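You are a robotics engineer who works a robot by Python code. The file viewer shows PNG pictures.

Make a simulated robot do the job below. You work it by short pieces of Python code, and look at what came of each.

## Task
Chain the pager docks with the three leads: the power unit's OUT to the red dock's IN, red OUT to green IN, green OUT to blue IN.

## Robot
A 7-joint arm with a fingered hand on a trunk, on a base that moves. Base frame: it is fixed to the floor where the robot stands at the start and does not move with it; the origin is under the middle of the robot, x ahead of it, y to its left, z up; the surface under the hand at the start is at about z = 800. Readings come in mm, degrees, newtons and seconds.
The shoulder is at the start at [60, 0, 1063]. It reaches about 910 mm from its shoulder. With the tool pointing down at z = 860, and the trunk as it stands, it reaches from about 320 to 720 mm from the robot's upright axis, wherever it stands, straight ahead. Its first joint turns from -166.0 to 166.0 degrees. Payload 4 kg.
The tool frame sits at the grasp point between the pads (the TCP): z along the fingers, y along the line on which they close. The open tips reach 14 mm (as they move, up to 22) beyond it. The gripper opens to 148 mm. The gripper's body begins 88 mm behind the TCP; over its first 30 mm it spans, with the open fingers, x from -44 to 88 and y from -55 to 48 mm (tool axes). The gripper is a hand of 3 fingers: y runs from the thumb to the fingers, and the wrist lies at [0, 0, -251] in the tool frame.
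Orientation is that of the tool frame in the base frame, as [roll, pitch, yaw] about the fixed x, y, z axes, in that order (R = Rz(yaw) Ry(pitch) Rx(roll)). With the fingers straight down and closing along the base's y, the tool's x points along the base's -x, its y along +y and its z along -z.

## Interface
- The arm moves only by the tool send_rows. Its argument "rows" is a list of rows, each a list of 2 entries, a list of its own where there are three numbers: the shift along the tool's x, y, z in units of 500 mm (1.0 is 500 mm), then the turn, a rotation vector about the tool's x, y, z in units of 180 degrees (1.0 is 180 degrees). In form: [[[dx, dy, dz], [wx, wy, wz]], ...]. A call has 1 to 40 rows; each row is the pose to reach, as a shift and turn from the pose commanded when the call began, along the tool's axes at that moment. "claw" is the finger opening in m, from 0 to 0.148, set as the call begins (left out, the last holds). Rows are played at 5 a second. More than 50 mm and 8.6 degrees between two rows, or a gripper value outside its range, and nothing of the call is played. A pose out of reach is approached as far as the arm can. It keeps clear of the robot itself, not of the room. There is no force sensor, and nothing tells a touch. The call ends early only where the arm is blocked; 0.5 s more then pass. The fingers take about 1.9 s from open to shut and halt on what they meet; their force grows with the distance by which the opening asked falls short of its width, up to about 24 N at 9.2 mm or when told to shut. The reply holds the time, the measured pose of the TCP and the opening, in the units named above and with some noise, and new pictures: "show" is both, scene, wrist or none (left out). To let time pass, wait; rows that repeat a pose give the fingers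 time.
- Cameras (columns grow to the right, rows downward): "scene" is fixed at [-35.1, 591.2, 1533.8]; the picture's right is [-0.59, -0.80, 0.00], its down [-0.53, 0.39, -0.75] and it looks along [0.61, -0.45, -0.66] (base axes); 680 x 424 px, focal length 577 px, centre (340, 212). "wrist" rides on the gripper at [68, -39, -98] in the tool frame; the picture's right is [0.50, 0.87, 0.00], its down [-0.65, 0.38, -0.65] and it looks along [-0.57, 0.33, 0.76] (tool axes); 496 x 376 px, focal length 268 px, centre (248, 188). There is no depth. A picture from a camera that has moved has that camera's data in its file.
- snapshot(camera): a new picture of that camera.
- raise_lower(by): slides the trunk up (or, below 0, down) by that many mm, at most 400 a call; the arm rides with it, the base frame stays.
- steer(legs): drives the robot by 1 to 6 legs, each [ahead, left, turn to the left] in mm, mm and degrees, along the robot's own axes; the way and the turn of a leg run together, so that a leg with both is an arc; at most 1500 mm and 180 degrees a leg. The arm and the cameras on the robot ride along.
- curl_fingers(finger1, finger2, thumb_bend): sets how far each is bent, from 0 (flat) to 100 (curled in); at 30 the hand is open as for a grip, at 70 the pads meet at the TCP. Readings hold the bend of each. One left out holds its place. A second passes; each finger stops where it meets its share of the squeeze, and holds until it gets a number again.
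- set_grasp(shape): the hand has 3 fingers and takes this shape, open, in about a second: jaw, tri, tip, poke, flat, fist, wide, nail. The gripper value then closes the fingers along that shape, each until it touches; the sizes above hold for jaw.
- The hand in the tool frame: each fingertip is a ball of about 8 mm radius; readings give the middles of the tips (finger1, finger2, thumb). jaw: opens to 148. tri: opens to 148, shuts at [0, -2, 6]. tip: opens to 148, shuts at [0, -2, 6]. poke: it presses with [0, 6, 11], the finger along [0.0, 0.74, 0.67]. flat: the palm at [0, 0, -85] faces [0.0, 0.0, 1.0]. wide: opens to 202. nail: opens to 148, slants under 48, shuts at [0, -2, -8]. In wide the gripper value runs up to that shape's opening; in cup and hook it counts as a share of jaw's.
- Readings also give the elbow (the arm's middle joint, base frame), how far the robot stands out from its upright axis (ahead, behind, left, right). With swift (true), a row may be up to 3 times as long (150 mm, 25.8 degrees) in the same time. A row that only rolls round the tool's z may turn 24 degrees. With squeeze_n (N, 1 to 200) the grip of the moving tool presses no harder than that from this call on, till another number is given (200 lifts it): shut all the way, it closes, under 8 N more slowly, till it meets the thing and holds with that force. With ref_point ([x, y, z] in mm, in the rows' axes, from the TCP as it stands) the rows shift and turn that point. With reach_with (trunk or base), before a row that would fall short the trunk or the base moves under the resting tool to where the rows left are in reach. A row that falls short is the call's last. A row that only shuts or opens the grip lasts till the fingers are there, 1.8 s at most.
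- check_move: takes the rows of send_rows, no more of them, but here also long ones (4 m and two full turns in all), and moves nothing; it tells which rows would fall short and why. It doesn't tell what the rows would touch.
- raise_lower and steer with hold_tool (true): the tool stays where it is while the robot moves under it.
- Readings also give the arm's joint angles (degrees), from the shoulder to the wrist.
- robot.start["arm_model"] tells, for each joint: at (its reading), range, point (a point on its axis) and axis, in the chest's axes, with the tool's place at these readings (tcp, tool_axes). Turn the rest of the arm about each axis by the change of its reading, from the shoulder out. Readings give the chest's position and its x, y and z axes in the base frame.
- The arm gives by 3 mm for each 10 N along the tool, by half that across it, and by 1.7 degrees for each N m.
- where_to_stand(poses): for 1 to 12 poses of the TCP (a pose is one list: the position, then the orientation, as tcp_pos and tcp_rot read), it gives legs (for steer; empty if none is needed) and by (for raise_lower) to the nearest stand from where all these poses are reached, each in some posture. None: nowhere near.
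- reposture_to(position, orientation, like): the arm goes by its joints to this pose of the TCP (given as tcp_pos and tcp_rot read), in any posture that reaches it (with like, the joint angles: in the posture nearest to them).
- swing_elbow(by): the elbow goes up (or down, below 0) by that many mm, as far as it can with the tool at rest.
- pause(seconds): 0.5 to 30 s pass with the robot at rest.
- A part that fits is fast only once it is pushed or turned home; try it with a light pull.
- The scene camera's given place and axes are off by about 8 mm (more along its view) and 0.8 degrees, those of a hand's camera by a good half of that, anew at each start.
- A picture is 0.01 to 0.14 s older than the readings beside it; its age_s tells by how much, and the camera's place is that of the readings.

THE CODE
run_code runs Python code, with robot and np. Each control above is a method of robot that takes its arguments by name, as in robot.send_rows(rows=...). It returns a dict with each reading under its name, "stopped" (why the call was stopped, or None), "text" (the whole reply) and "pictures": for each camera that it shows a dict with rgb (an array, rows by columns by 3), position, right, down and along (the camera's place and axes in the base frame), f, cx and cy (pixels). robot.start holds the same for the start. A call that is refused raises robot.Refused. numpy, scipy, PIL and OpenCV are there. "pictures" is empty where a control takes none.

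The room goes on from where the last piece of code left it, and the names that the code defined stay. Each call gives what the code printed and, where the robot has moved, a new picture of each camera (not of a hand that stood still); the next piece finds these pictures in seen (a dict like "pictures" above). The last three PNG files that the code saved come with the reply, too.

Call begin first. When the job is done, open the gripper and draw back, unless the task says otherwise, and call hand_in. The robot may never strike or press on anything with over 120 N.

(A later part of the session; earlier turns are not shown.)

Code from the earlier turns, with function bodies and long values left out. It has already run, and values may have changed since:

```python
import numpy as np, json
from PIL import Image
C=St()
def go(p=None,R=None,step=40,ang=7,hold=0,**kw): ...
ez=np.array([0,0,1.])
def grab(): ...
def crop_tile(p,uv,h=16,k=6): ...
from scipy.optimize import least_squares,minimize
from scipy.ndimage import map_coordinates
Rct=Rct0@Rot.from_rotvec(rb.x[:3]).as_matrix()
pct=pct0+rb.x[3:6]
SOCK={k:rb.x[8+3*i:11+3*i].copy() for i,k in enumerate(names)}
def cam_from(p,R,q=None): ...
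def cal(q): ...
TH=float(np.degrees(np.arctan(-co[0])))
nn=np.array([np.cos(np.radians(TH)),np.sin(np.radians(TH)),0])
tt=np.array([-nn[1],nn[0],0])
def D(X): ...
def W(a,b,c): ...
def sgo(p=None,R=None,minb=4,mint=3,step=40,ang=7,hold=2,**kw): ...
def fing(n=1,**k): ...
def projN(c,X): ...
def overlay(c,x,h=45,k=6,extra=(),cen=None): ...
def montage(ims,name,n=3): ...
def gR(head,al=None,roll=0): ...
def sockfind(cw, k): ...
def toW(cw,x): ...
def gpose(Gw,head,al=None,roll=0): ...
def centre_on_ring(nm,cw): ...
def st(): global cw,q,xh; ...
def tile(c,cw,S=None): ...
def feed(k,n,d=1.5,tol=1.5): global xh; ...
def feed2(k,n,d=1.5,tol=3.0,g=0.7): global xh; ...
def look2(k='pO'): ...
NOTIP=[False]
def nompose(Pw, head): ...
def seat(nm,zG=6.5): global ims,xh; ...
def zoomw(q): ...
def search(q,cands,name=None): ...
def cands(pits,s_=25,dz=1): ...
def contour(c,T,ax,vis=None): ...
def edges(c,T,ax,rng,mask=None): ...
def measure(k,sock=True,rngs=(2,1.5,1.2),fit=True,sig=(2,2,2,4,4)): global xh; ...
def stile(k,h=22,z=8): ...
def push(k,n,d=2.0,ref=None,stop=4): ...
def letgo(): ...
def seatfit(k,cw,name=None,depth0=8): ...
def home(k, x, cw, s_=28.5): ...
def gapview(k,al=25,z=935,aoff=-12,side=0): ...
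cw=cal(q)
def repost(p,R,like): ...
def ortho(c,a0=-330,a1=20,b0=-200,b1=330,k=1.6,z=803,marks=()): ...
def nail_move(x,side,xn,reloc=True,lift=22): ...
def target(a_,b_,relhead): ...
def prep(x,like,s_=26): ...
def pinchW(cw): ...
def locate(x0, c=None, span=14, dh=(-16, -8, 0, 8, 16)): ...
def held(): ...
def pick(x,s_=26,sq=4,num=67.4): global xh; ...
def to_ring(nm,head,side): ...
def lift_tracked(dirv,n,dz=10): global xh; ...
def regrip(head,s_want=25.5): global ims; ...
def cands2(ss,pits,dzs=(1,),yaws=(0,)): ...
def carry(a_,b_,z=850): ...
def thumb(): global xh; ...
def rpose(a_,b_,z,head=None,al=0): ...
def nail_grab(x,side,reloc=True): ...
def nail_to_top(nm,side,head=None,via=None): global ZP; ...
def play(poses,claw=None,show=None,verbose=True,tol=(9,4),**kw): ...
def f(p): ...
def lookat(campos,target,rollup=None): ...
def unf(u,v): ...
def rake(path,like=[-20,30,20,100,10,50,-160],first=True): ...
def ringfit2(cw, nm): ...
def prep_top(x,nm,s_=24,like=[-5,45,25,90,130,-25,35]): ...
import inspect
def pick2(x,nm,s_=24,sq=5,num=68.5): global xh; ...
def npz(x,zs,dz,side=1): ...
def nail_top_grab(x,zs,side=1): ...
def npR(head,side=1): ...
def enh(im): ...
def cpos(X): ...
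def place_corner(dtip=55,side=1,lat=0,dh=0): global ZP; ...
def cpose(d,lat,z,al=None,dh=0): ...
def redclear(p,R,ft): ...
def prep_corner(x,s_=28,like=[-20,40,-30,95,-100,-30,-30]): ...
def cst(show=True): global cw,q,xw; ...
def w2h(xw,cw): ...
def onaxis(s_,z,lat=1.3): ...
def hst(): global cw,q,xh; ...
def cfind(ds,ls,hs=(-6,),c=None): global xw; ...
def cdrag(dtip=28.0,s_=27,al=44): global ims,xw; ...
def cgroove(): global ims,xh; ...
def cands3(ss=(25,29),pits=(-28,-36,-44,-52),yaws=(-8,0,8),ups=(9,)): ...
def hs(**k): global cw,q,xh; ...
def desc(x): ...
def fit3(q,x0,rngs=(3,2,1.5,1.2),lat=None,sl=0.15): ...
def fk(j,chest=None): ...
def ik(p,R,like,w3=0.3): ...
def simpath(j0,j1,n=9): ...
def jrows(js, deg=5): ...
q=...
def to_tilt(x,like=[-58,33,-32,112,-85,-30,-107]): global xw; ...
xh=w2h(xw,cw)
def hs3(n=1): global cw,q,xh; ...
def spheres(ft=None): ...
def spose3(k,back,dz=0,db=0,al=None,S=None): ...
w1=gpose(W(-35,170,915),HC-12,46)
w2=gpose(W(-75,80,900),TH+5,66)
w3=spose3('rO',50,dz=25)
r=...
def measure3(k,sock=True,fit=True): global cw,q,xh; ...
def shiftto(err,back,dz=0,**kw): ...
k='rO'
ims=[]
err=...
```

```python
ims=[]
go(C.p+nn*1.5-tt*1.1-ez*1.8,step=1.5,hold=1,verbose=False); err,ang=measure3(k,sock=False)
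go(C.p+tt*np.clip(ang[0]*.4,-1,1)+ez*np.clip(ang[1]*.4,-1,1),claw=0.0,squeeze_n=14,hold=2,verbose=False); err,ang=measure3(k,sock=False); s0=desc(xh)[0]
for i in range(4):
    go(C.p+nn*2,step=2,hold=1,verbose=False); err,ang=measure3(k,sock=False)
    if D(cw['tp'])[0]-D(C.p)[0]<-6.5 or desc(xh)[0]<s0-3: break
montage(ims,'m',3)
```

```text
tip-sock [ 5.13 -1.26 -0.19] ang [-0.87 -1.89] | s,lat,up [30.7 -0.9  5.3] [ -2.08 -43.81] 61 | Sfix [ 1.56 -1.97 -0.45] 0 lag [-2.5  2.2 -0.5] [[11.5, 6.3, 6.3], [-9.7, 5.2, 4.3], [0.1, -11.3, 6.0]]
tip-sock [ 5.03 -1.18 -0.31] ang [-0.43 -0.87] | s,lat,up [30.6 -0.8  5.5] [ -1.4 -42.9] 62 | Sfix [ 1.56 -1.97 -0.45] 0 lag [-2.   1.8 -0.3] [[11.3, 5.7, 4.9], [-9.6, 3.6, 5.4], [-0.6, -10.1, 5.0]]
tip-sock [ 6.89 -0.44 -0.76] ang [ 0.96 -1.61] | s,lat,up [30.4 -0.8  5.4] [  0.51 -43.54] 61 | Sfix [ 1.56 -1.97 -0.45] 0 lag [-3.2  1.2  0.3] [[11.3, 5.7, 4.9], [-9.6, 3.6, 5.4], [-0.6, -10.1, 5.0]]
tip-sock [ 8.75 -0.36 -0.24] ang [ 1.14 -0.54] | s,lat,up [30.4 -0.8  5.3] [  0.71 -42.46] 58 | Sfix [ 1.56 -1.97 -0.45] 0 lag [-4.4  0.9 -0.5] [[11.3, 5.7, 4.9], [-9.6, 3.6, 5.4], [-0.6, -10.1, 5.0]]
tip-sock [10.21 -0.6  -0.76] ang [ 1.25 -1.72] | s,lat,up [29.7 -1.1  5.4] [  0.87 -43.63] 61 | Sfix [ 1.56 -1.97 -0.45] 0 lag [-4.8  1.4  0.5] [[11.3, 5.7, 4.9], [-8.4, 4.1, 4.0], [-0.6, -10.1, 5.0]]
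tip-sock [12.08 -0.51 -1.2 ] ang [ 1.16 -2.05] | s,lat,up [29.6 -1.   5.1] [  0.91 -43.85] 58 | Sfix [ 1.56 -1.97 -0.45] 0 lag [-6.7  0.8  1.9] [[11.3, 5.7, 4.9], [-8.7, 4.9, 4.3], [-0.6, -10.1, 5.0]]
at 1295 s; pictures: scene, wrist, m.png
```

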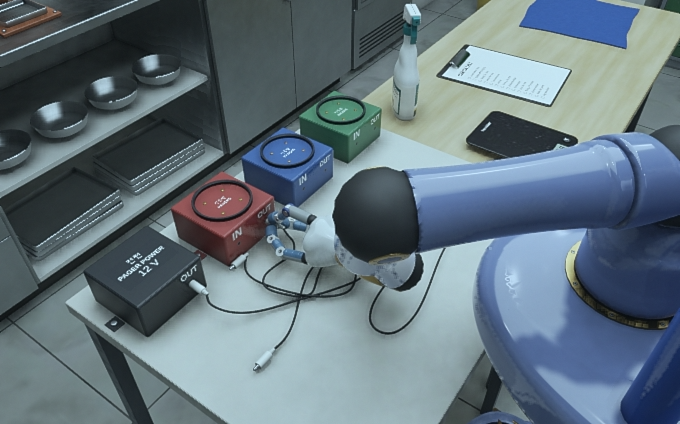

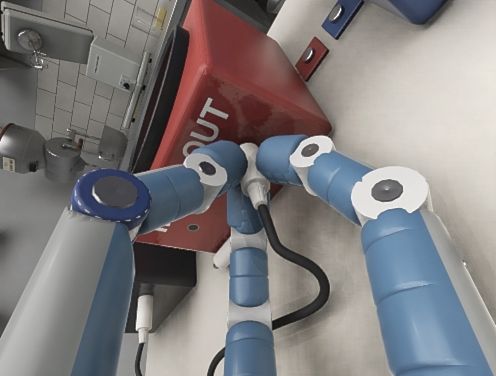

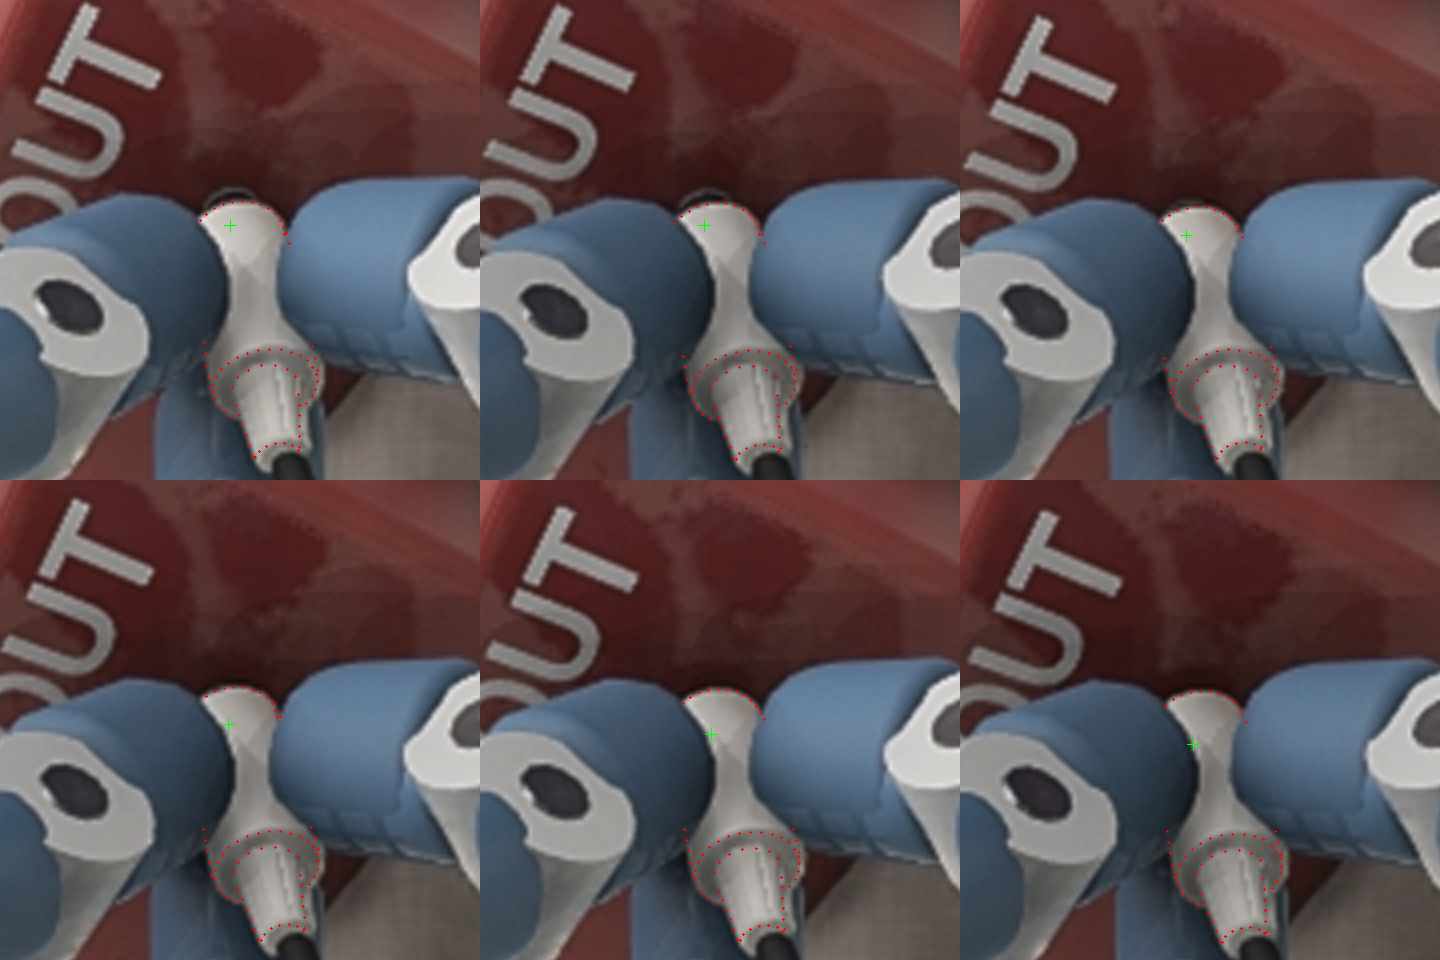

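```python
ims=[]
def facetrack(q0,q1):
    # motion of the camera towards the face, from the lettering
    c0=cal(q0); g0=q0['rgb'].astype(float).min(2); g1=q1['rgb'].astype(float).min(2)
    bb,zz=np.meshgrid(np.arange(-16,16.1,.5),np.arange(13,31,.5)); X=(SOCK[k]+bb.ravel()[:,None]*tt+zz.ravel()[:,None]*ez)
    uv=projN(c0,X)-.5; im=q0['rgb'].astype(int)[np.clip(uv[:,1].astype(int),0,375),np.clip(uv[:,0].astype(int),0,495)]
    X=X[uv[:,1]<140]; v0=map_coordinates(g0,(projN(c0,X)-.5).T[::-1],order=1)
    def f(d):
        v=map_coordinates(g1,(projN(c0,X-nn*d[0]-tt*d[1]-ez*d[2])-.5).T[::-1],order=1); return np.r_[(v-v.mean())-(v0-v0.mean()),d[1]*60,d[2]*60]
    return min((least_squares(f,[a_,0,0]) for a_ in (0,1.5,3,4.5)),key=lambda r:r.cost).x
q0=q; go(claw=0.0,squeeze_n=20,hold=1,verbose=False); s0=desc(xh)[0]
for i in range(3):
    go(C.p+nn*2,step=2,hold=1,verbose=False); err,ang=measure3(k,sock=False); print('  face',facetrack(q0,q))
    if D(cw['tp'])[0]-D(C.p)[0]<-10 or desc(xh)[0]<s0-3: break
montage(ims,'m',3)
```

```text
tip-sock [13.98 -0.36 -1.29] ang [ 1.54 -1.84] | s,lat,up [29.5 -1.   4.9] [  1.35 -43.71] 54 | Sfix [ 1.56 -1.97 -0.45] 0 lag [-5.   1.4  0.2] [[11.3, 5.7, 4.9], [-9.2, 5.4, 3.6], [-0.1, -9.1, 5.4]]
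  face [ 2.07 -0.28 -0.2 ]
tip-sock [15.9  -0.49 -1.08] ang [ 1.33 -1.38] | s,lat,up [29.4 -1.   4.9] [  0.99 -43.34] 58 | Sfix [ 1.56 -1.97 -0.45] 0 lag [-6.8  2.1  0.3] [[11.3, 5.7, 4.9], [-9.2, 5.4, 3.6], [-0.1, -9.1, 5.4]]
  face [ 3.43 -0.15 -0.5 ]
tip-sock [17.13 -0.98 -1.05] ang [ 0.32 -1.15] | s,lat,up [28.7 -1.   4.8] [ -0.32 -43.  ] 60 | Sfix [ 1.56 -1.97 -0.45] 0 lag [-7.9  2.4  0.7] [[11.3, 5.7, 4.9], [-9.2, 5.4, 3.6], [-0.1, -9.1, 5.4]]
  face [ 3.99  0.2  -0.34]
at 1299 s; pictures: scene, wrist, m.png
```

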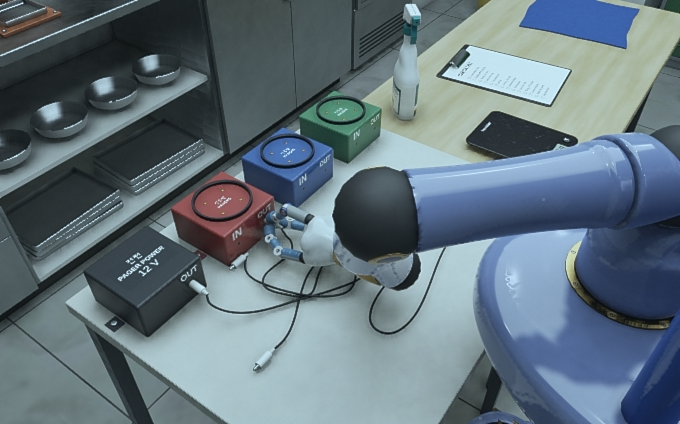

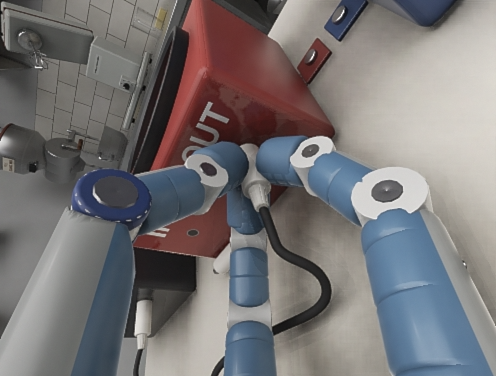

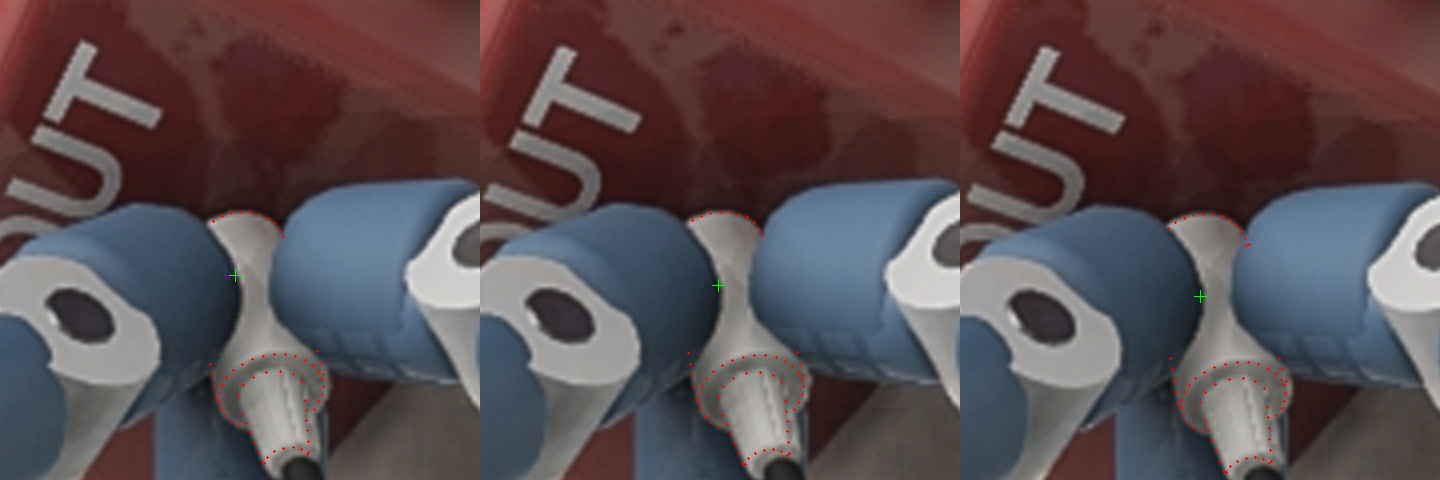

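```python
def release():
    lag=D(cal(grab())['tp'])[0]-D(C.p)[0]+1.7
    go(C.p+nn*(lag+0.3),step=2,hold=1,verbose=True)
    go(claw=0.016,hold=3,verbose=False)
    go(C.p-nn*2,claw=0.028,step=1,hold=3,verbose=False,squeeze_n=200)
    go(C.p-nn*6+ez*2,claw=0.045,step=1.5,hold=3,verbose=False); q=grab()
    sgo(C.p-nn*35+ez*10,step=8,hold=0,verbose=False); sgo(C.p-nn*10+ez*50,step=12,verbose=False)
    return q
q=release(); ims=[crop_tile(q,(248,150),60,4)]
NOTIP[0]=False
r=sgo(*gpose(SOCK[k]-nn*60+ez*95,TH,50),step=20,ang=5,hold=0,verbose=False); go(claw=0.11,hold=3,verbose=False)
r=sgo(*gapview(k,side=-55),step=20,ang=5); print(r['joint angles'])
cw=cal(grab()); u=np.round(projN(cw,SOCK[k]-nn*12)); ims.append(crop_tile(cw,u,40,6)); seatfit(k,cw); montage(ims,'m',2)
```

```text
t 1300.1 tcp [632.4, 246.6, 841.0] [-100.1, -0.2, -70.9] err [-1.83  1.49  0.58] [-0.22  0.03  0.05] gap 9.4 bend [68.0, 69.0, 68.0]
clear (np.float64(38.6), 'f150-box1') (np.float64(105.5), 'f30')
t 1313.8 tcp [641.6, 263.1, 934.1] [-155.1, 0.0, -71.4] err [ 0.47  1.74 -0.9 ] [-0.03  0.09  0.02] gap 108.7 bend [40.0, 40.0, 41.0]
[-24.7, 37.3, 6.7, 105.6, -34.5, 15.2, -137.9]
rO tip rel. socket [11.8  -3.12 13.04] 1.1871625081960424 2.128309100117303 0.76
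at 1314 s; pictures: scene, wrist, m.png
```

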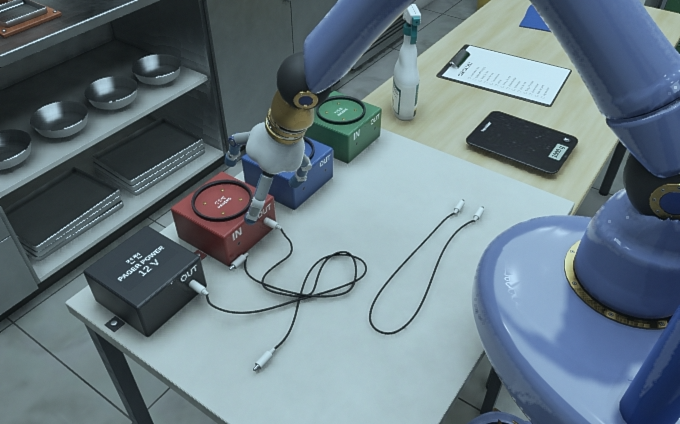

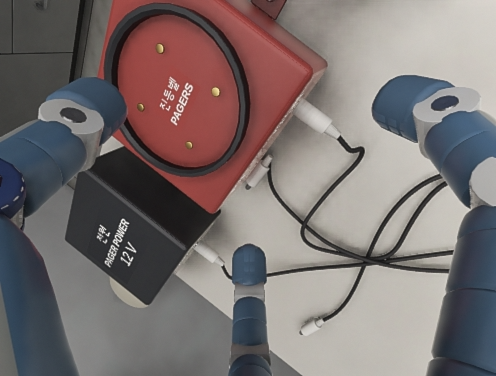

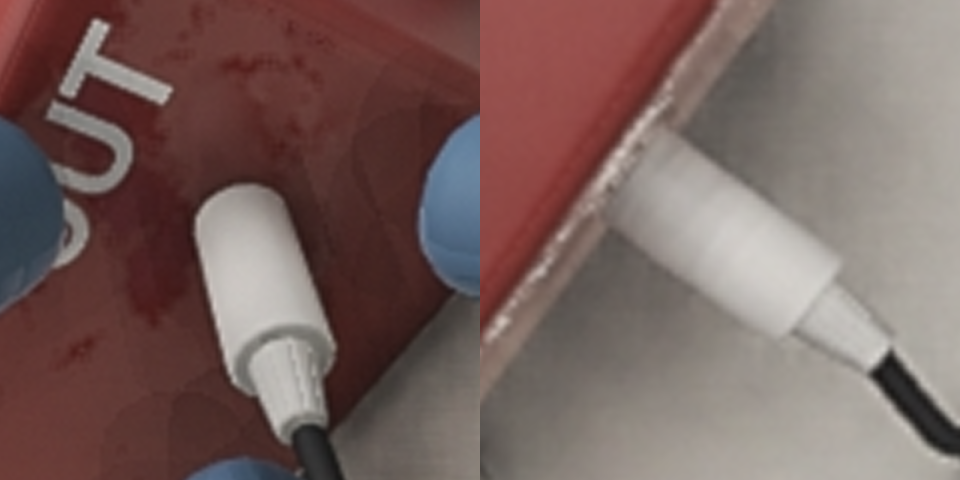

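```python
p,R=gapview('rI',al=15,z=950,aoff=-45,side=-30); r=sgo(p,R,step=20,ang=5); print(r['joint angles'])
c=cal(grab()); Image.fromarray(ortho(c,a0=-249,a1=20,b0=-49,b1=299,k=3,z=804)).save('map.png')
```

```text
clear (np.float64(42.3), 'f150-box1') (np.float64(108.8), 'f150')
t 1315.8 tcp [562.3, 335.7, 950.1] [-164.7, -0.1, -71.4] err [-1.15  0.14  0.1 ] [ 0.   -0.32  0.02] gap 108.7 bend [40.0, 40.0, 41.0]
[-32.1, 36.2, 12.6, 100.6, -25.5, 32.2, -136.9]
at 1316 s; pictures: scene, wrist, map.png
```

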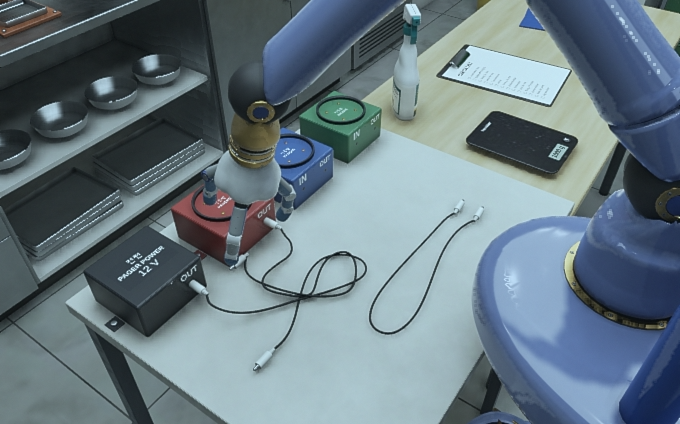

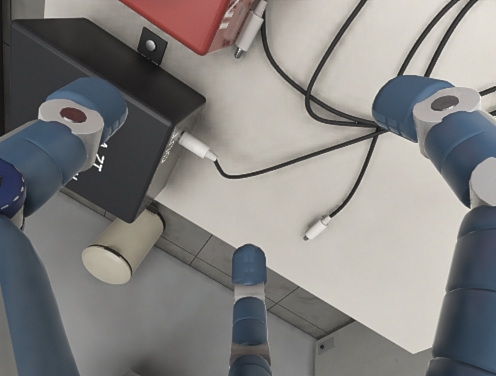

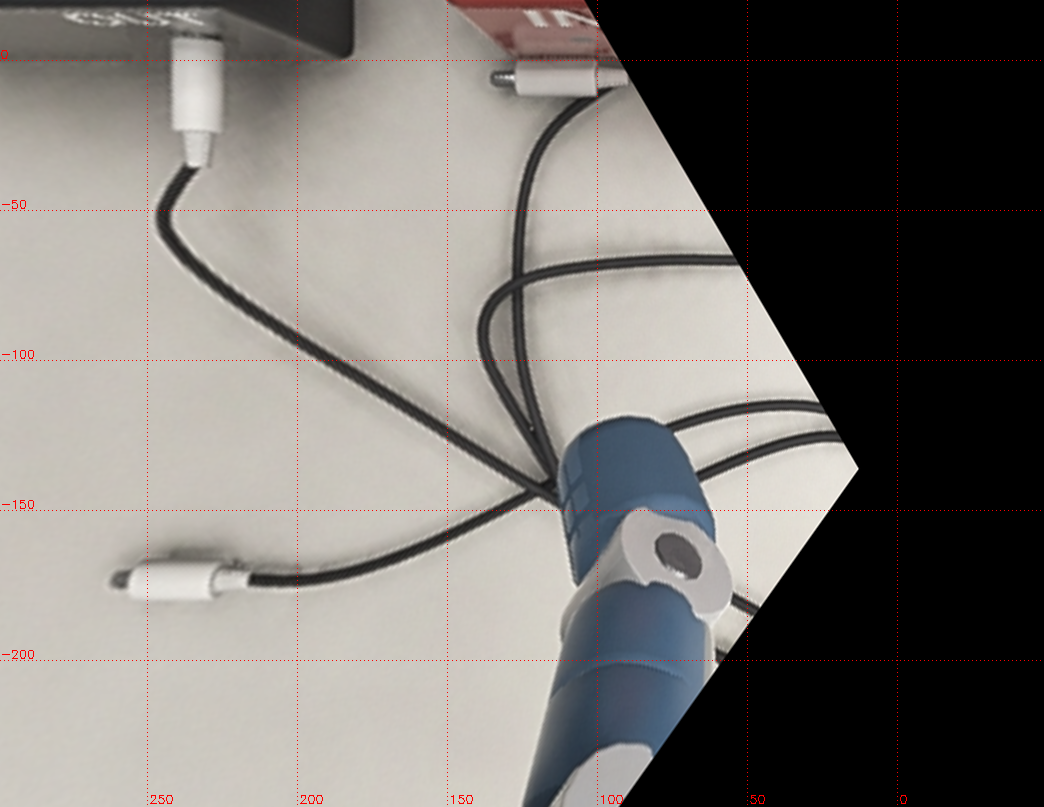

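```python
def thumb_only():
    go(claw=0.148,hold=3,verbose=False,squeeze_n=200); fing(2,finger1=0,finger2=0,thumb_bend=33)
def pressdrag(path,z=810.5,head=None,al=0):
    a0,b0=path[0]
    sgo(*rpose(a0-4,b0,895,head,al),hold=0,minb=1,verbose=False,step=25,ang=5); sgo(*rpose(a0,b0,830,head,al),step=10,minb=1,verbose=False); q=grab(); c=cal(q)
    im0=ortho(c,a0=-149,a1=10,b0=51,b1=229,k=3,z=804); print('tip',D(c['tp']+c['tR']@np.array(q['r']['fingertips'][2])))
    r=sgo(*rpose(a0,b0,z,head,al),step=3,mint=-4,minb=1); print(r['joint angles'],r['fingertips'][2])
    for a_,b_ in path[1:]: r=sgo(*rpose(a_,b_,z,head,al),step=3,mint=-4,minb=1,hold=0,verbose=False)
    go(hold=1); sgo(C.p+[0,0,35],step=8,mint=-4,hold=0,verbose=False); sgo(C.p+[0,0,85],step=25,hold=0,verbose=False)
    return im0
def mapview(a_,b_,name='map',**kw):
    R=gR(TH,0); al_=R@Rct[:,2]; p=W(a_,b_,803)-al_*290-R@pct+nn*20; p[2]=max(p[2],925); sgo(p,R,step=25,verbose=False)
    c=cal(grab()); kw={**dict(a0=-229,a1=20,b0=1,b1=299,k=3,z=804),**kw}; Image.fromarray(ortho(c,**kw)).save(name+'.png'); return c
sgo(C.p-nn*70+[0,0,20],gR(TH,0),step=20,ang=4,verbose=False); thumb_only()
im0=pressdrag([(-30,121),(-55,135),(-80,158)]); Image.fromarray(im0).save('m.png')
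sgo(C.p+nn*70-tt*25,step=20,verbose=False); c=cal(grab()); Image.fromarray(ortho(c,a0=-199,a1=20,b0=1,b1=279,k=3,z=804)).save('map.png')
```

```text
fingers [4.0, 5.0, 25.0] [[95.8, 55.6, -11.9], [-94.8, 55.8, -12.1], [-0.3, -74.8, 4.8]] 147.7
tip [-30.7  122.36 829.  ]
clear (np.float64(21.0), 'f270-box1') (np.float64(1.5), 'f270')
t 1326.5 tcp [524.4, 304.1, 817.3] [-179.9, -0.2, -71.4] err [-0.41  0.04  0.7 ] [-0.16 -0.16  0.02] gap 147.8 bend [4.0, 5.0, 25.0]
[-27.9, 53.3, 14.6, 96.8, -22.3, 32.8, -142.8] [0.3, -75.1, 5.2]
t 1332.3 tcp [464.2, 323.8, 815.7] [-179.6, -0.1, -71.4] err [0.15 1.24 0.  ] [ 0.03 -0.41  0.02] gap 149.3 bend [4.0, 5.0, 25.0]
at 1337 s; pictures: scene, wrist, m.png, map.png
```

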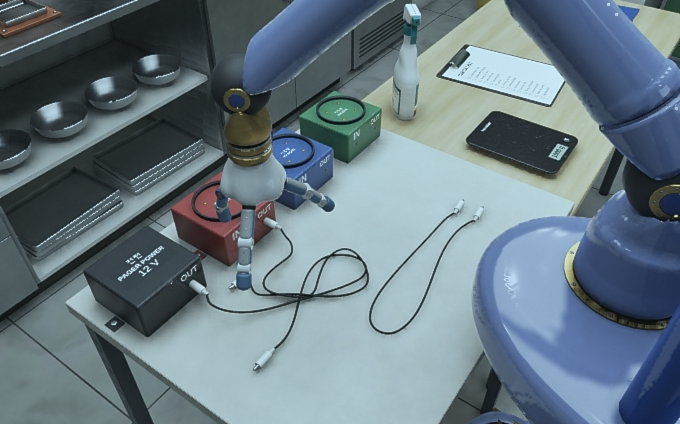

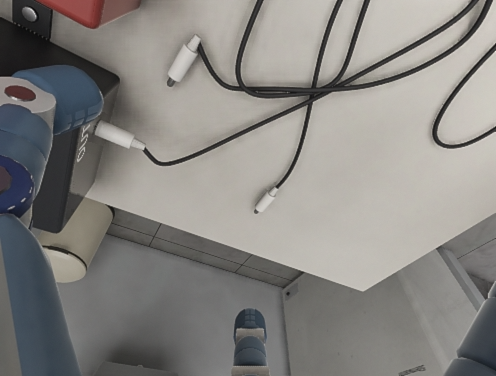

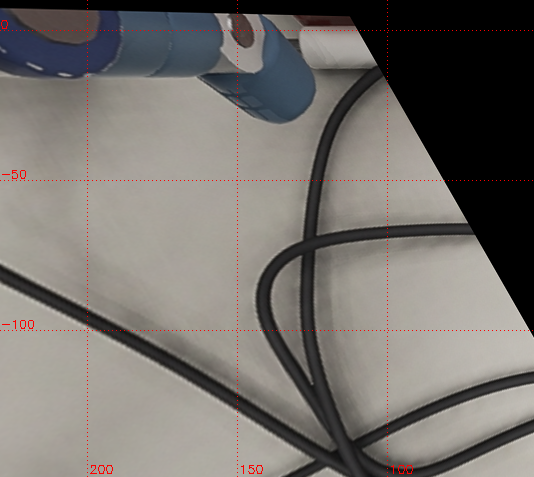

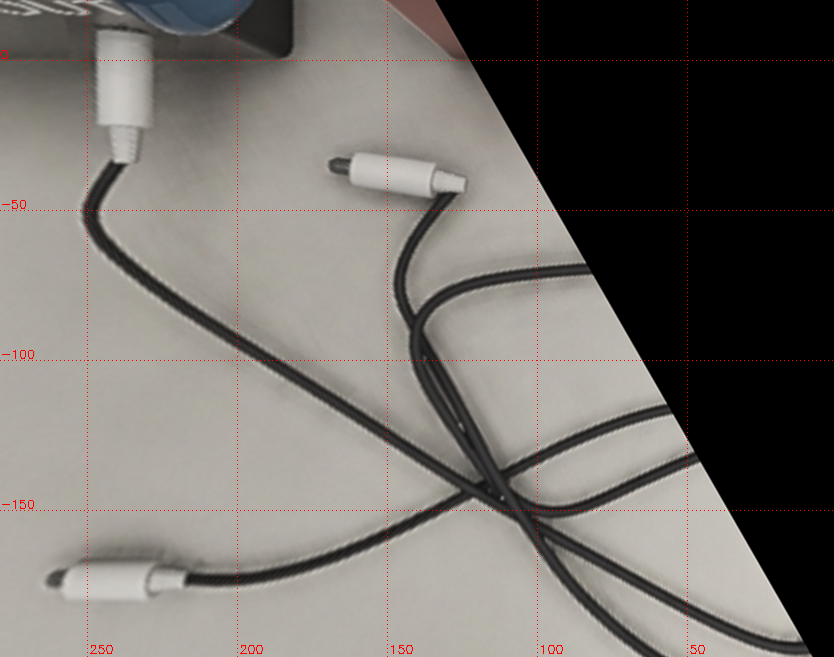

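```python
im0=pressdrag([(-19,133),(-45,131),(-72,136)],z=812.5)
sgo(C.p+nn*70-tt*10,step=20,verbose=False); c=cal(grab()); Image.fromarray(ortho(c,a0=-199,a1=20,b0=1,b1=279,k=3,z=804)).save('map.png')
```

```text
tip [-18.57 135.14 830.49]
clear (np.float64(10.0), 'f270-box1') (np.float64(3.5), 'f270')
t 1341.4 tcp [534.7, 321.2, 816.6] [-179.9, -0.1, -71.4] err [-0.    0.42 -0.9 ] [-0.06 -0.13  0.02] gap 144.5 bend [4.0, 5.0, 31.0]
[-28.8, 55.1, 15.3, 91.9, -21.9, 35.9, -142.9] [0.7, -70.9, 5.0]
t 1346.9 tcp [485.6, 307.1, 817.7] [-179.8, -0.1, -71.4] err [ 0.16  1.08 -0.2 ] [-0.03 -0.22  0.02] gap 145.1 bend [4.0, 5.0, 32.0]
at 1351 s; pictures: scene, wrist, map.png
```

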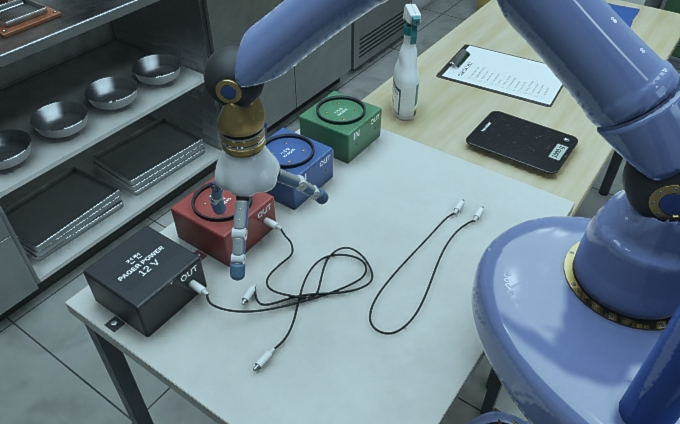

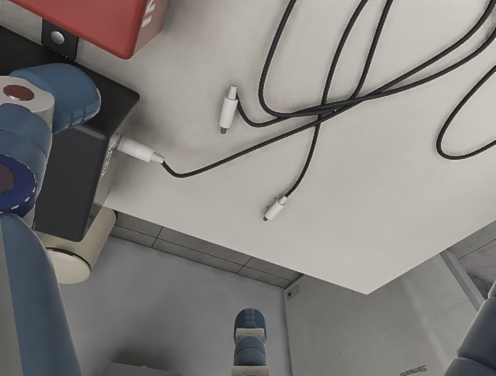

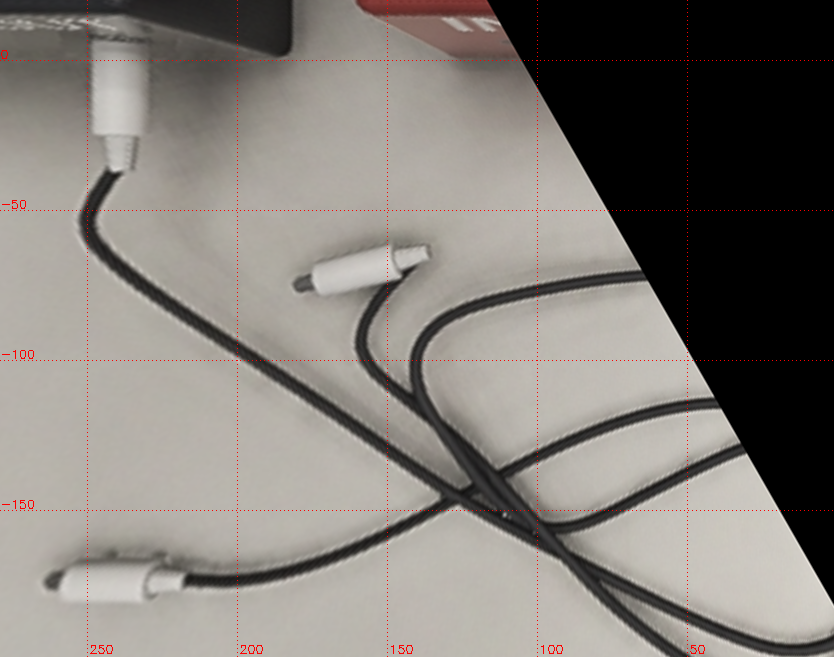

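```python
im0=pressdrag([(-91,158),(-93,135),(-92,108)],z=810.5)
sgo(C.p+nn*90+tt*15,step=20,verbose=False); c=cal(grab()); Image.fromarray(ortho(c,a0=-199,a1=20,b0=1,b1=279,k=3,z=804)).save('map.png')
```

```text
tip [-93.24 159.92 830.19]
clear (np.float64(85.4), 'f270-box0') (np.float64(1.5), 'f270')
t 1356.8 tcp [456.0, 320.7, 816.8] [-179.8, -0.1, -71.3] err [-2.08  0.46  1.  ] [-0.03 -0.22  0.12] gap 145.0 bend [4.0, 5.0, 31.0]
[-35.5, 49.3, 13.1, 106.3, -23.0, 26.8, -133.8] [-0.4, -71.7, 5.3]
t 1361.6 tcp [473.5, 275.0, 815.1] [-179.5, -0.1, -71.1] err [-0.41  1.24 -0.2 ] [ 0.07 -0.51  0.32] gap 144.9 bend [4.0, 5.0, 31.0]
at 1366 s; pictures: scene, wrist, map.png
```

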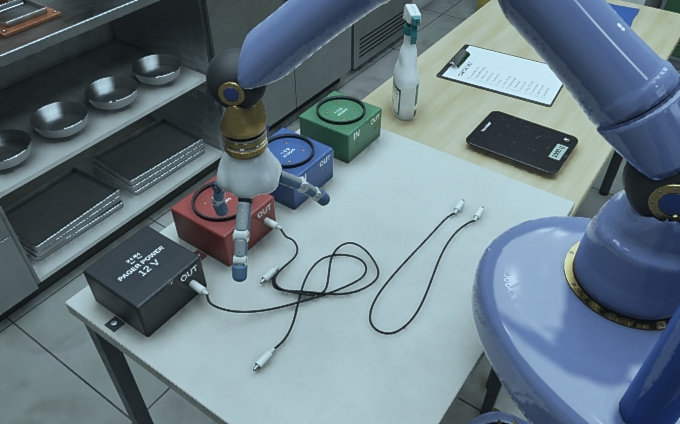

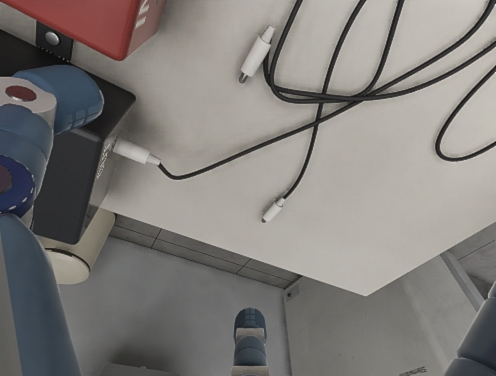

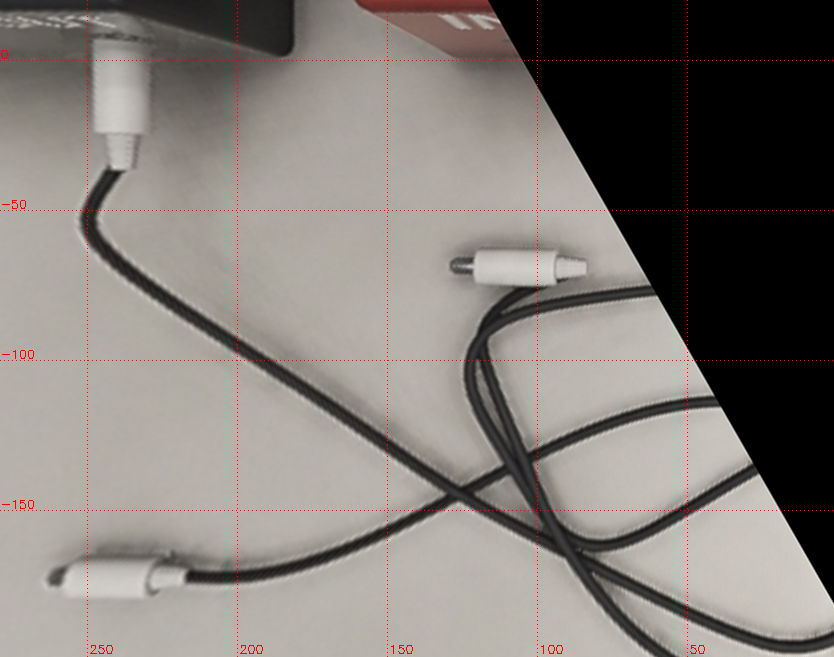

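```python
im0=pressdrag([(-68.5,109),(-68.5,143)],z=818.5)
sgo(C.p+nn*70-tt*15,step=20,verbose=False); c=cal(grab()); Image.fromarray(ortho(c,a0=-199,a1=20,b0=1,b1=279,k=3,z=804)).save('map.png')
```

```text
tip [-68.3  110.4  828.86]
clear (np.float64(59.5), 'f270-box1') (np.float64(9.5), 'f270')
t 1371.2 tcp [494.4, 283.0, 823.7] [-179.9, -0.3, -71.3] err [-0.3   1.41 -0.7 ] [-0.25 -0.19  0.12] gap 145.8 bend [4.0, 5.0, 32.0]
[-28.0, 48.7, 14.0, 105.9, -23.1, 28.2, -140.7] [0.4, -73.0, 3.4]
t 1374.4 tcp [482.1, 314.3, 821.7] [180.0, -0.3, -71.3] err [-0.6   0.77 -0.2 ] [-0.28 -0.1   0.12] gap 144.9 bend [4.0, 5.0, 31.0]
at 1379 s; pictures: scene, wrist, map.png
```

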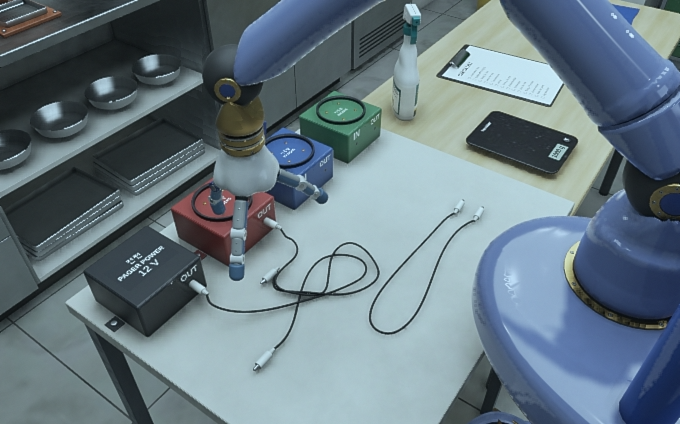

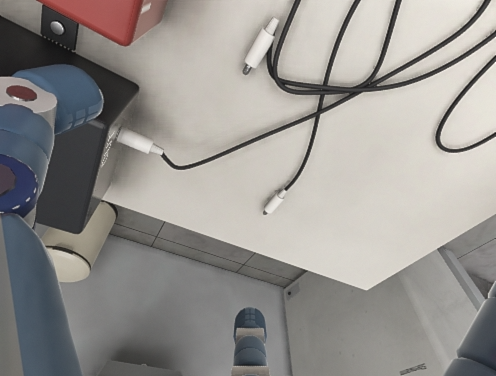

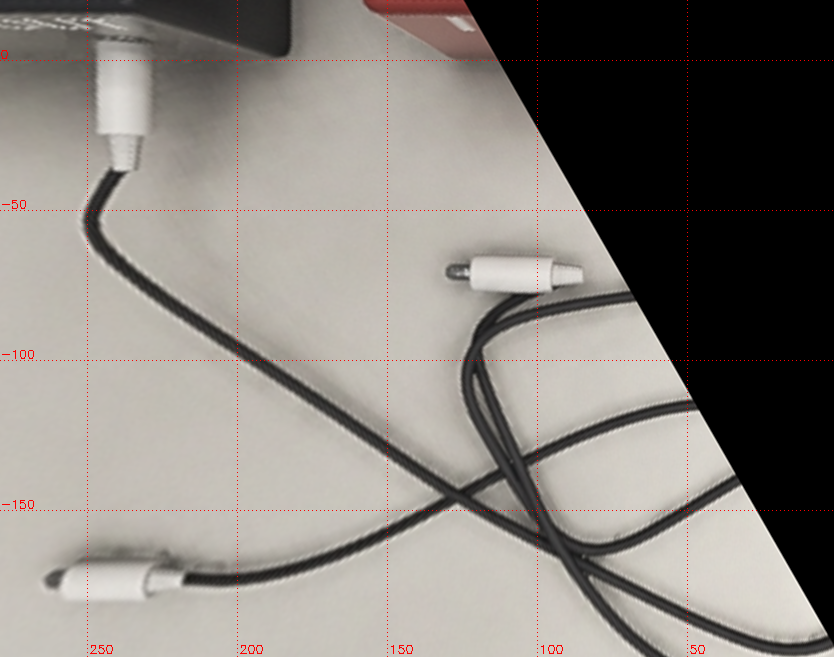

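```python
im0=pressdrag([(-69.5,107),(-69.5,142)],z=816.8)
sgo(C.p+nn*70-tt*15,step=20,verbose=False); c=cal(grab()); Image.fromarray(ortho(c,a0=-199,a1=20,b0=1,b1=279,k=3,z=804)).save('map.png')
```

```text
tip [-69.64 108.57 829.46]
clear (np.float64(60.5), 'f270-box1') (np.float64(7.8), 'f270')
t 1383.8 tcp [494.1, 279.4, 822.1] [-179.9, -0.1, -71.4] err [-1.05 -0.23  0.5 ] [-0.06 -0.13  0.02] gap 145.3 bend [4.0, 6.0, 32.0]
[-27.6, 48.8, 14.0, 106.3, -23.5, 27.7, -140.6] [0.6, -73.0, 3.1]
t 1387.1 tcp [481.2, 314.5, 819.1] [180.0, -0.1, -71.4] err [-0.81  2.04 -0.8 ] [-0.09 -0.03  0.02] gap 145.0 bend [4.0, 6.0, 31.0]
at 1392 s; pictures: scene, wrist, map.png
```

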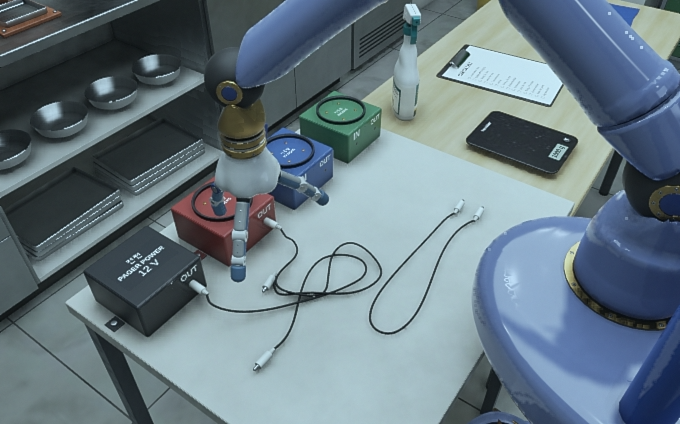

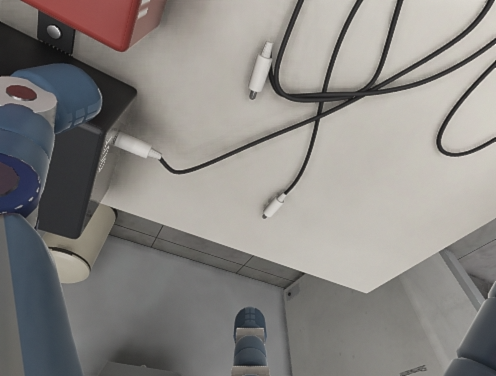

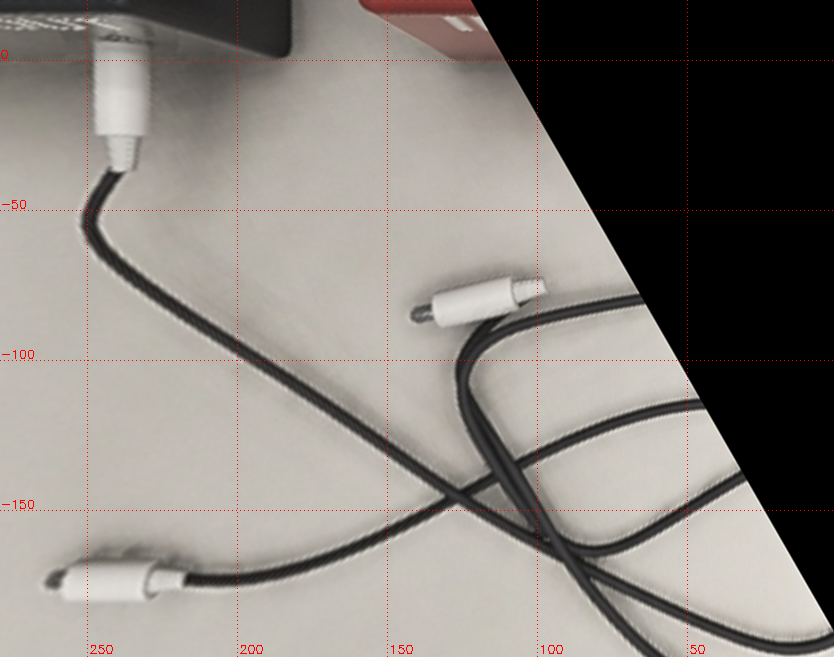

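```python
im0=pressdrag([(-105,139),(-90,138),(-72,135),(-57,127),(-46,115)],z=809.5)
sgo(C.p+nn*55+tt*10,step=20,verbose=False); c=cal(grab()); Image.fromarray(ortho(c,a0=-199,a1=20,b0=1,b1=279,k=3,z=804)).save('map.png')
```

```text
tip [-105.22  139.83  829.71]
clear (np.float64(96.2), 'f270-box1') (np.float64(0.5), 'f270')
t 1397.1 tcp [449.3, 299.4, 815.2] [-180.0, -0.2, -71.4] err [-0.77  1.16  0.1 ] [-0.19 -0.06  0.02] gap 145.0 bend [4.0, 6.0, 31.0]
[-34.2, 47.8, 12.5, 110.8, -23.8, 23.9, -133.9] [0.3, -72.3, 5.6]
t 1404.5 tcp [512.5, 294.8, 815.0] [-180.0, -0.2, -71.4] err [-1.14  0.51 -0.1 ] [-0.19 -0.06  0.02] gap 144.3 bend [4.0, 0.0, 31.0]
at 1408 s; pictures: scene, wrist, map.png
```

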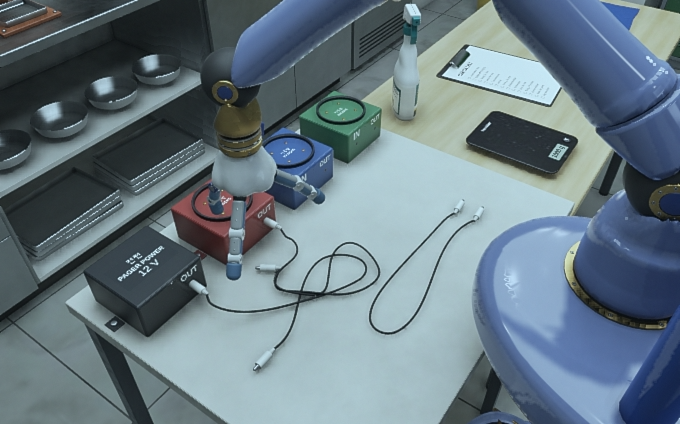

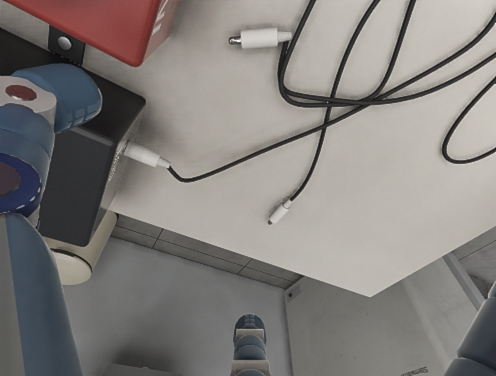

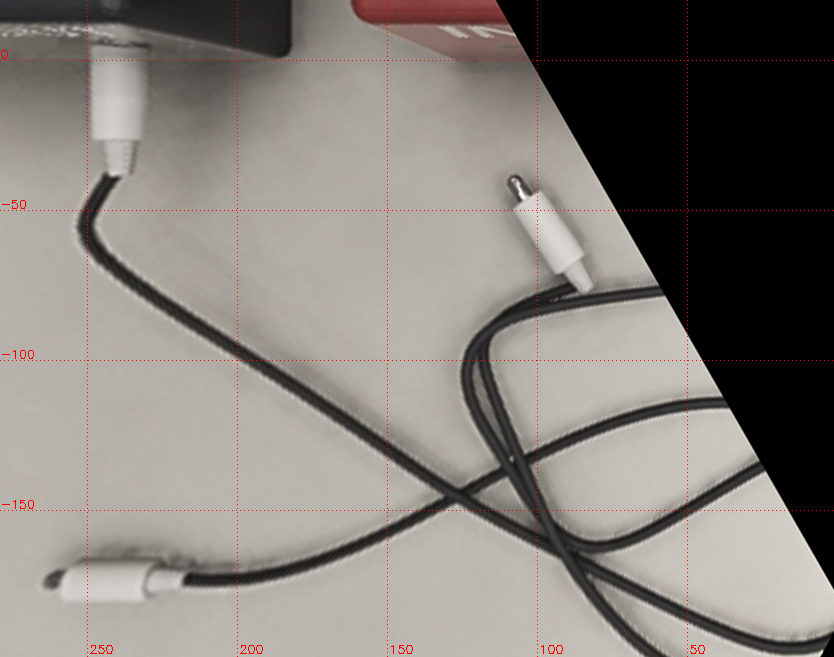

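```python
im0=pressdrag([(-57,63),(-90,62),(-128,58)],z=815)
sgo(C.p+nn*110+tt*45,step=20,verbose=False); c=cal(grab()); Image.fromarray(ortho(c,a0=-199,a1=20,b0=-49,b1=229,k=3,z=804)).save('map.png')
```

```text
tip [-55.75  63.53 829.7 ]
clear (np.float64(48.0), 'f270-box1') (np.float64(6.0), 'f270')
t 1413.5 tcp [518.4, 240.5, 821.2] [-180.0, -0.2, -71.4] err [-1.01 -0.24 -0.1 ] [-0.19 -0.06  0.02] gap 144.8 bend [4.0, 0.0, 30.0]
[-22.2, 48.4, 13.4, 107.1, -22.7, 27.1, -147.1] [-0.3, -72.9, 6.3]
t 1419.6 tcp [453.8, 214.3, 820.5] [-180.0, -0.2, -71.4] err [ 0.1   0.92 -0.8 ] [-0.19 -0.06  0.02] gap 144.7 bend [4.0, 0.0, 30.0]
at 1424 s; pictures: scene, wrist, map.png
```

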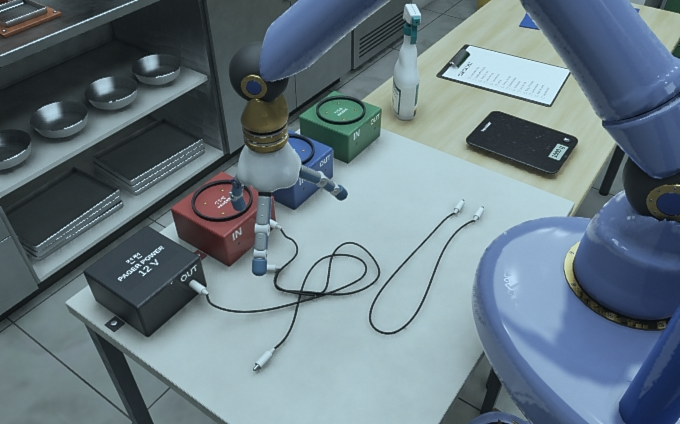

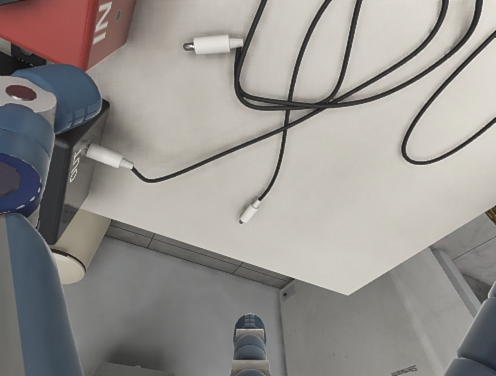

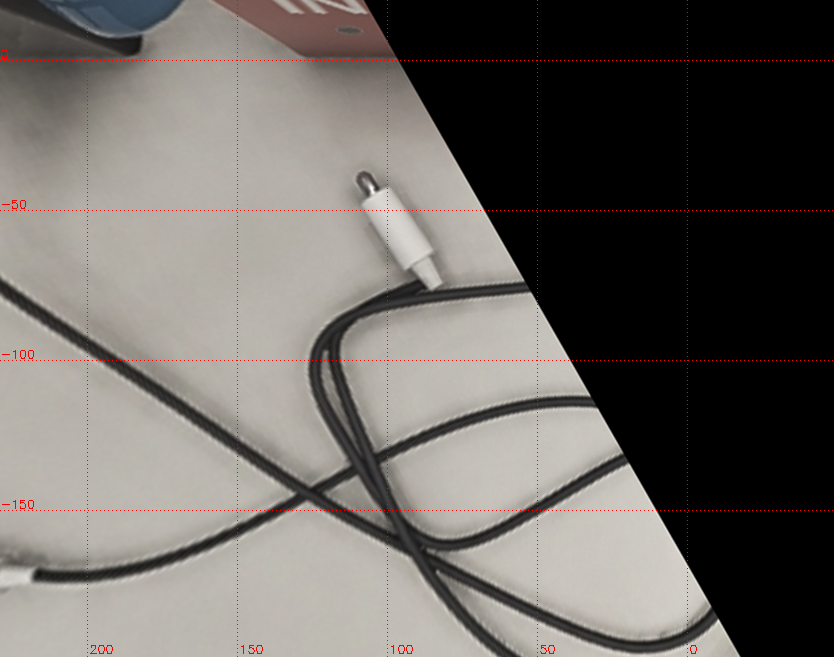

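```python
im0=pressdrag([(-58,62),(-85,62),(-112,62)],z=808.3)
sgo(C.p+nn*105+tt*15,step=20,verbose=False); c=cal(grab()); Image.fromarray(ortho(c,a0=-199,a1=20,b0=-49,b1=229,k=3,z=804)).save('map.png')
```

```text
tip [-59.02  63.09 829.22]
clear (np.float64(49.0), 'f270-box1') (np.float64(-0.7), 'f270')
t 1429.7 tcp [518.1, 239.6, 813.0] [-179.9, -0.3, -71.5] err [-0.68  0.13 -1.6 ] [-0.25 -0.19 -0.08] gap 144.8 bend [4.0, 0.0, 31.0]
[-21.9, 49.3, 13.6, 107.0, -24.1, 26.4, -145.9] [0.3, -71.9, 5.6]
t 1434.7 tcp [468.6, 223.8, 815.1] [-179.8, -0.2, -71.4] err [-0.16  1.25  0.5 ] [-0.13 -0.25  0.02] gap 147.1 bend [4.0, 0.0, 27.0]
at 1439 s; pictures: scene, wrist, map.png
```

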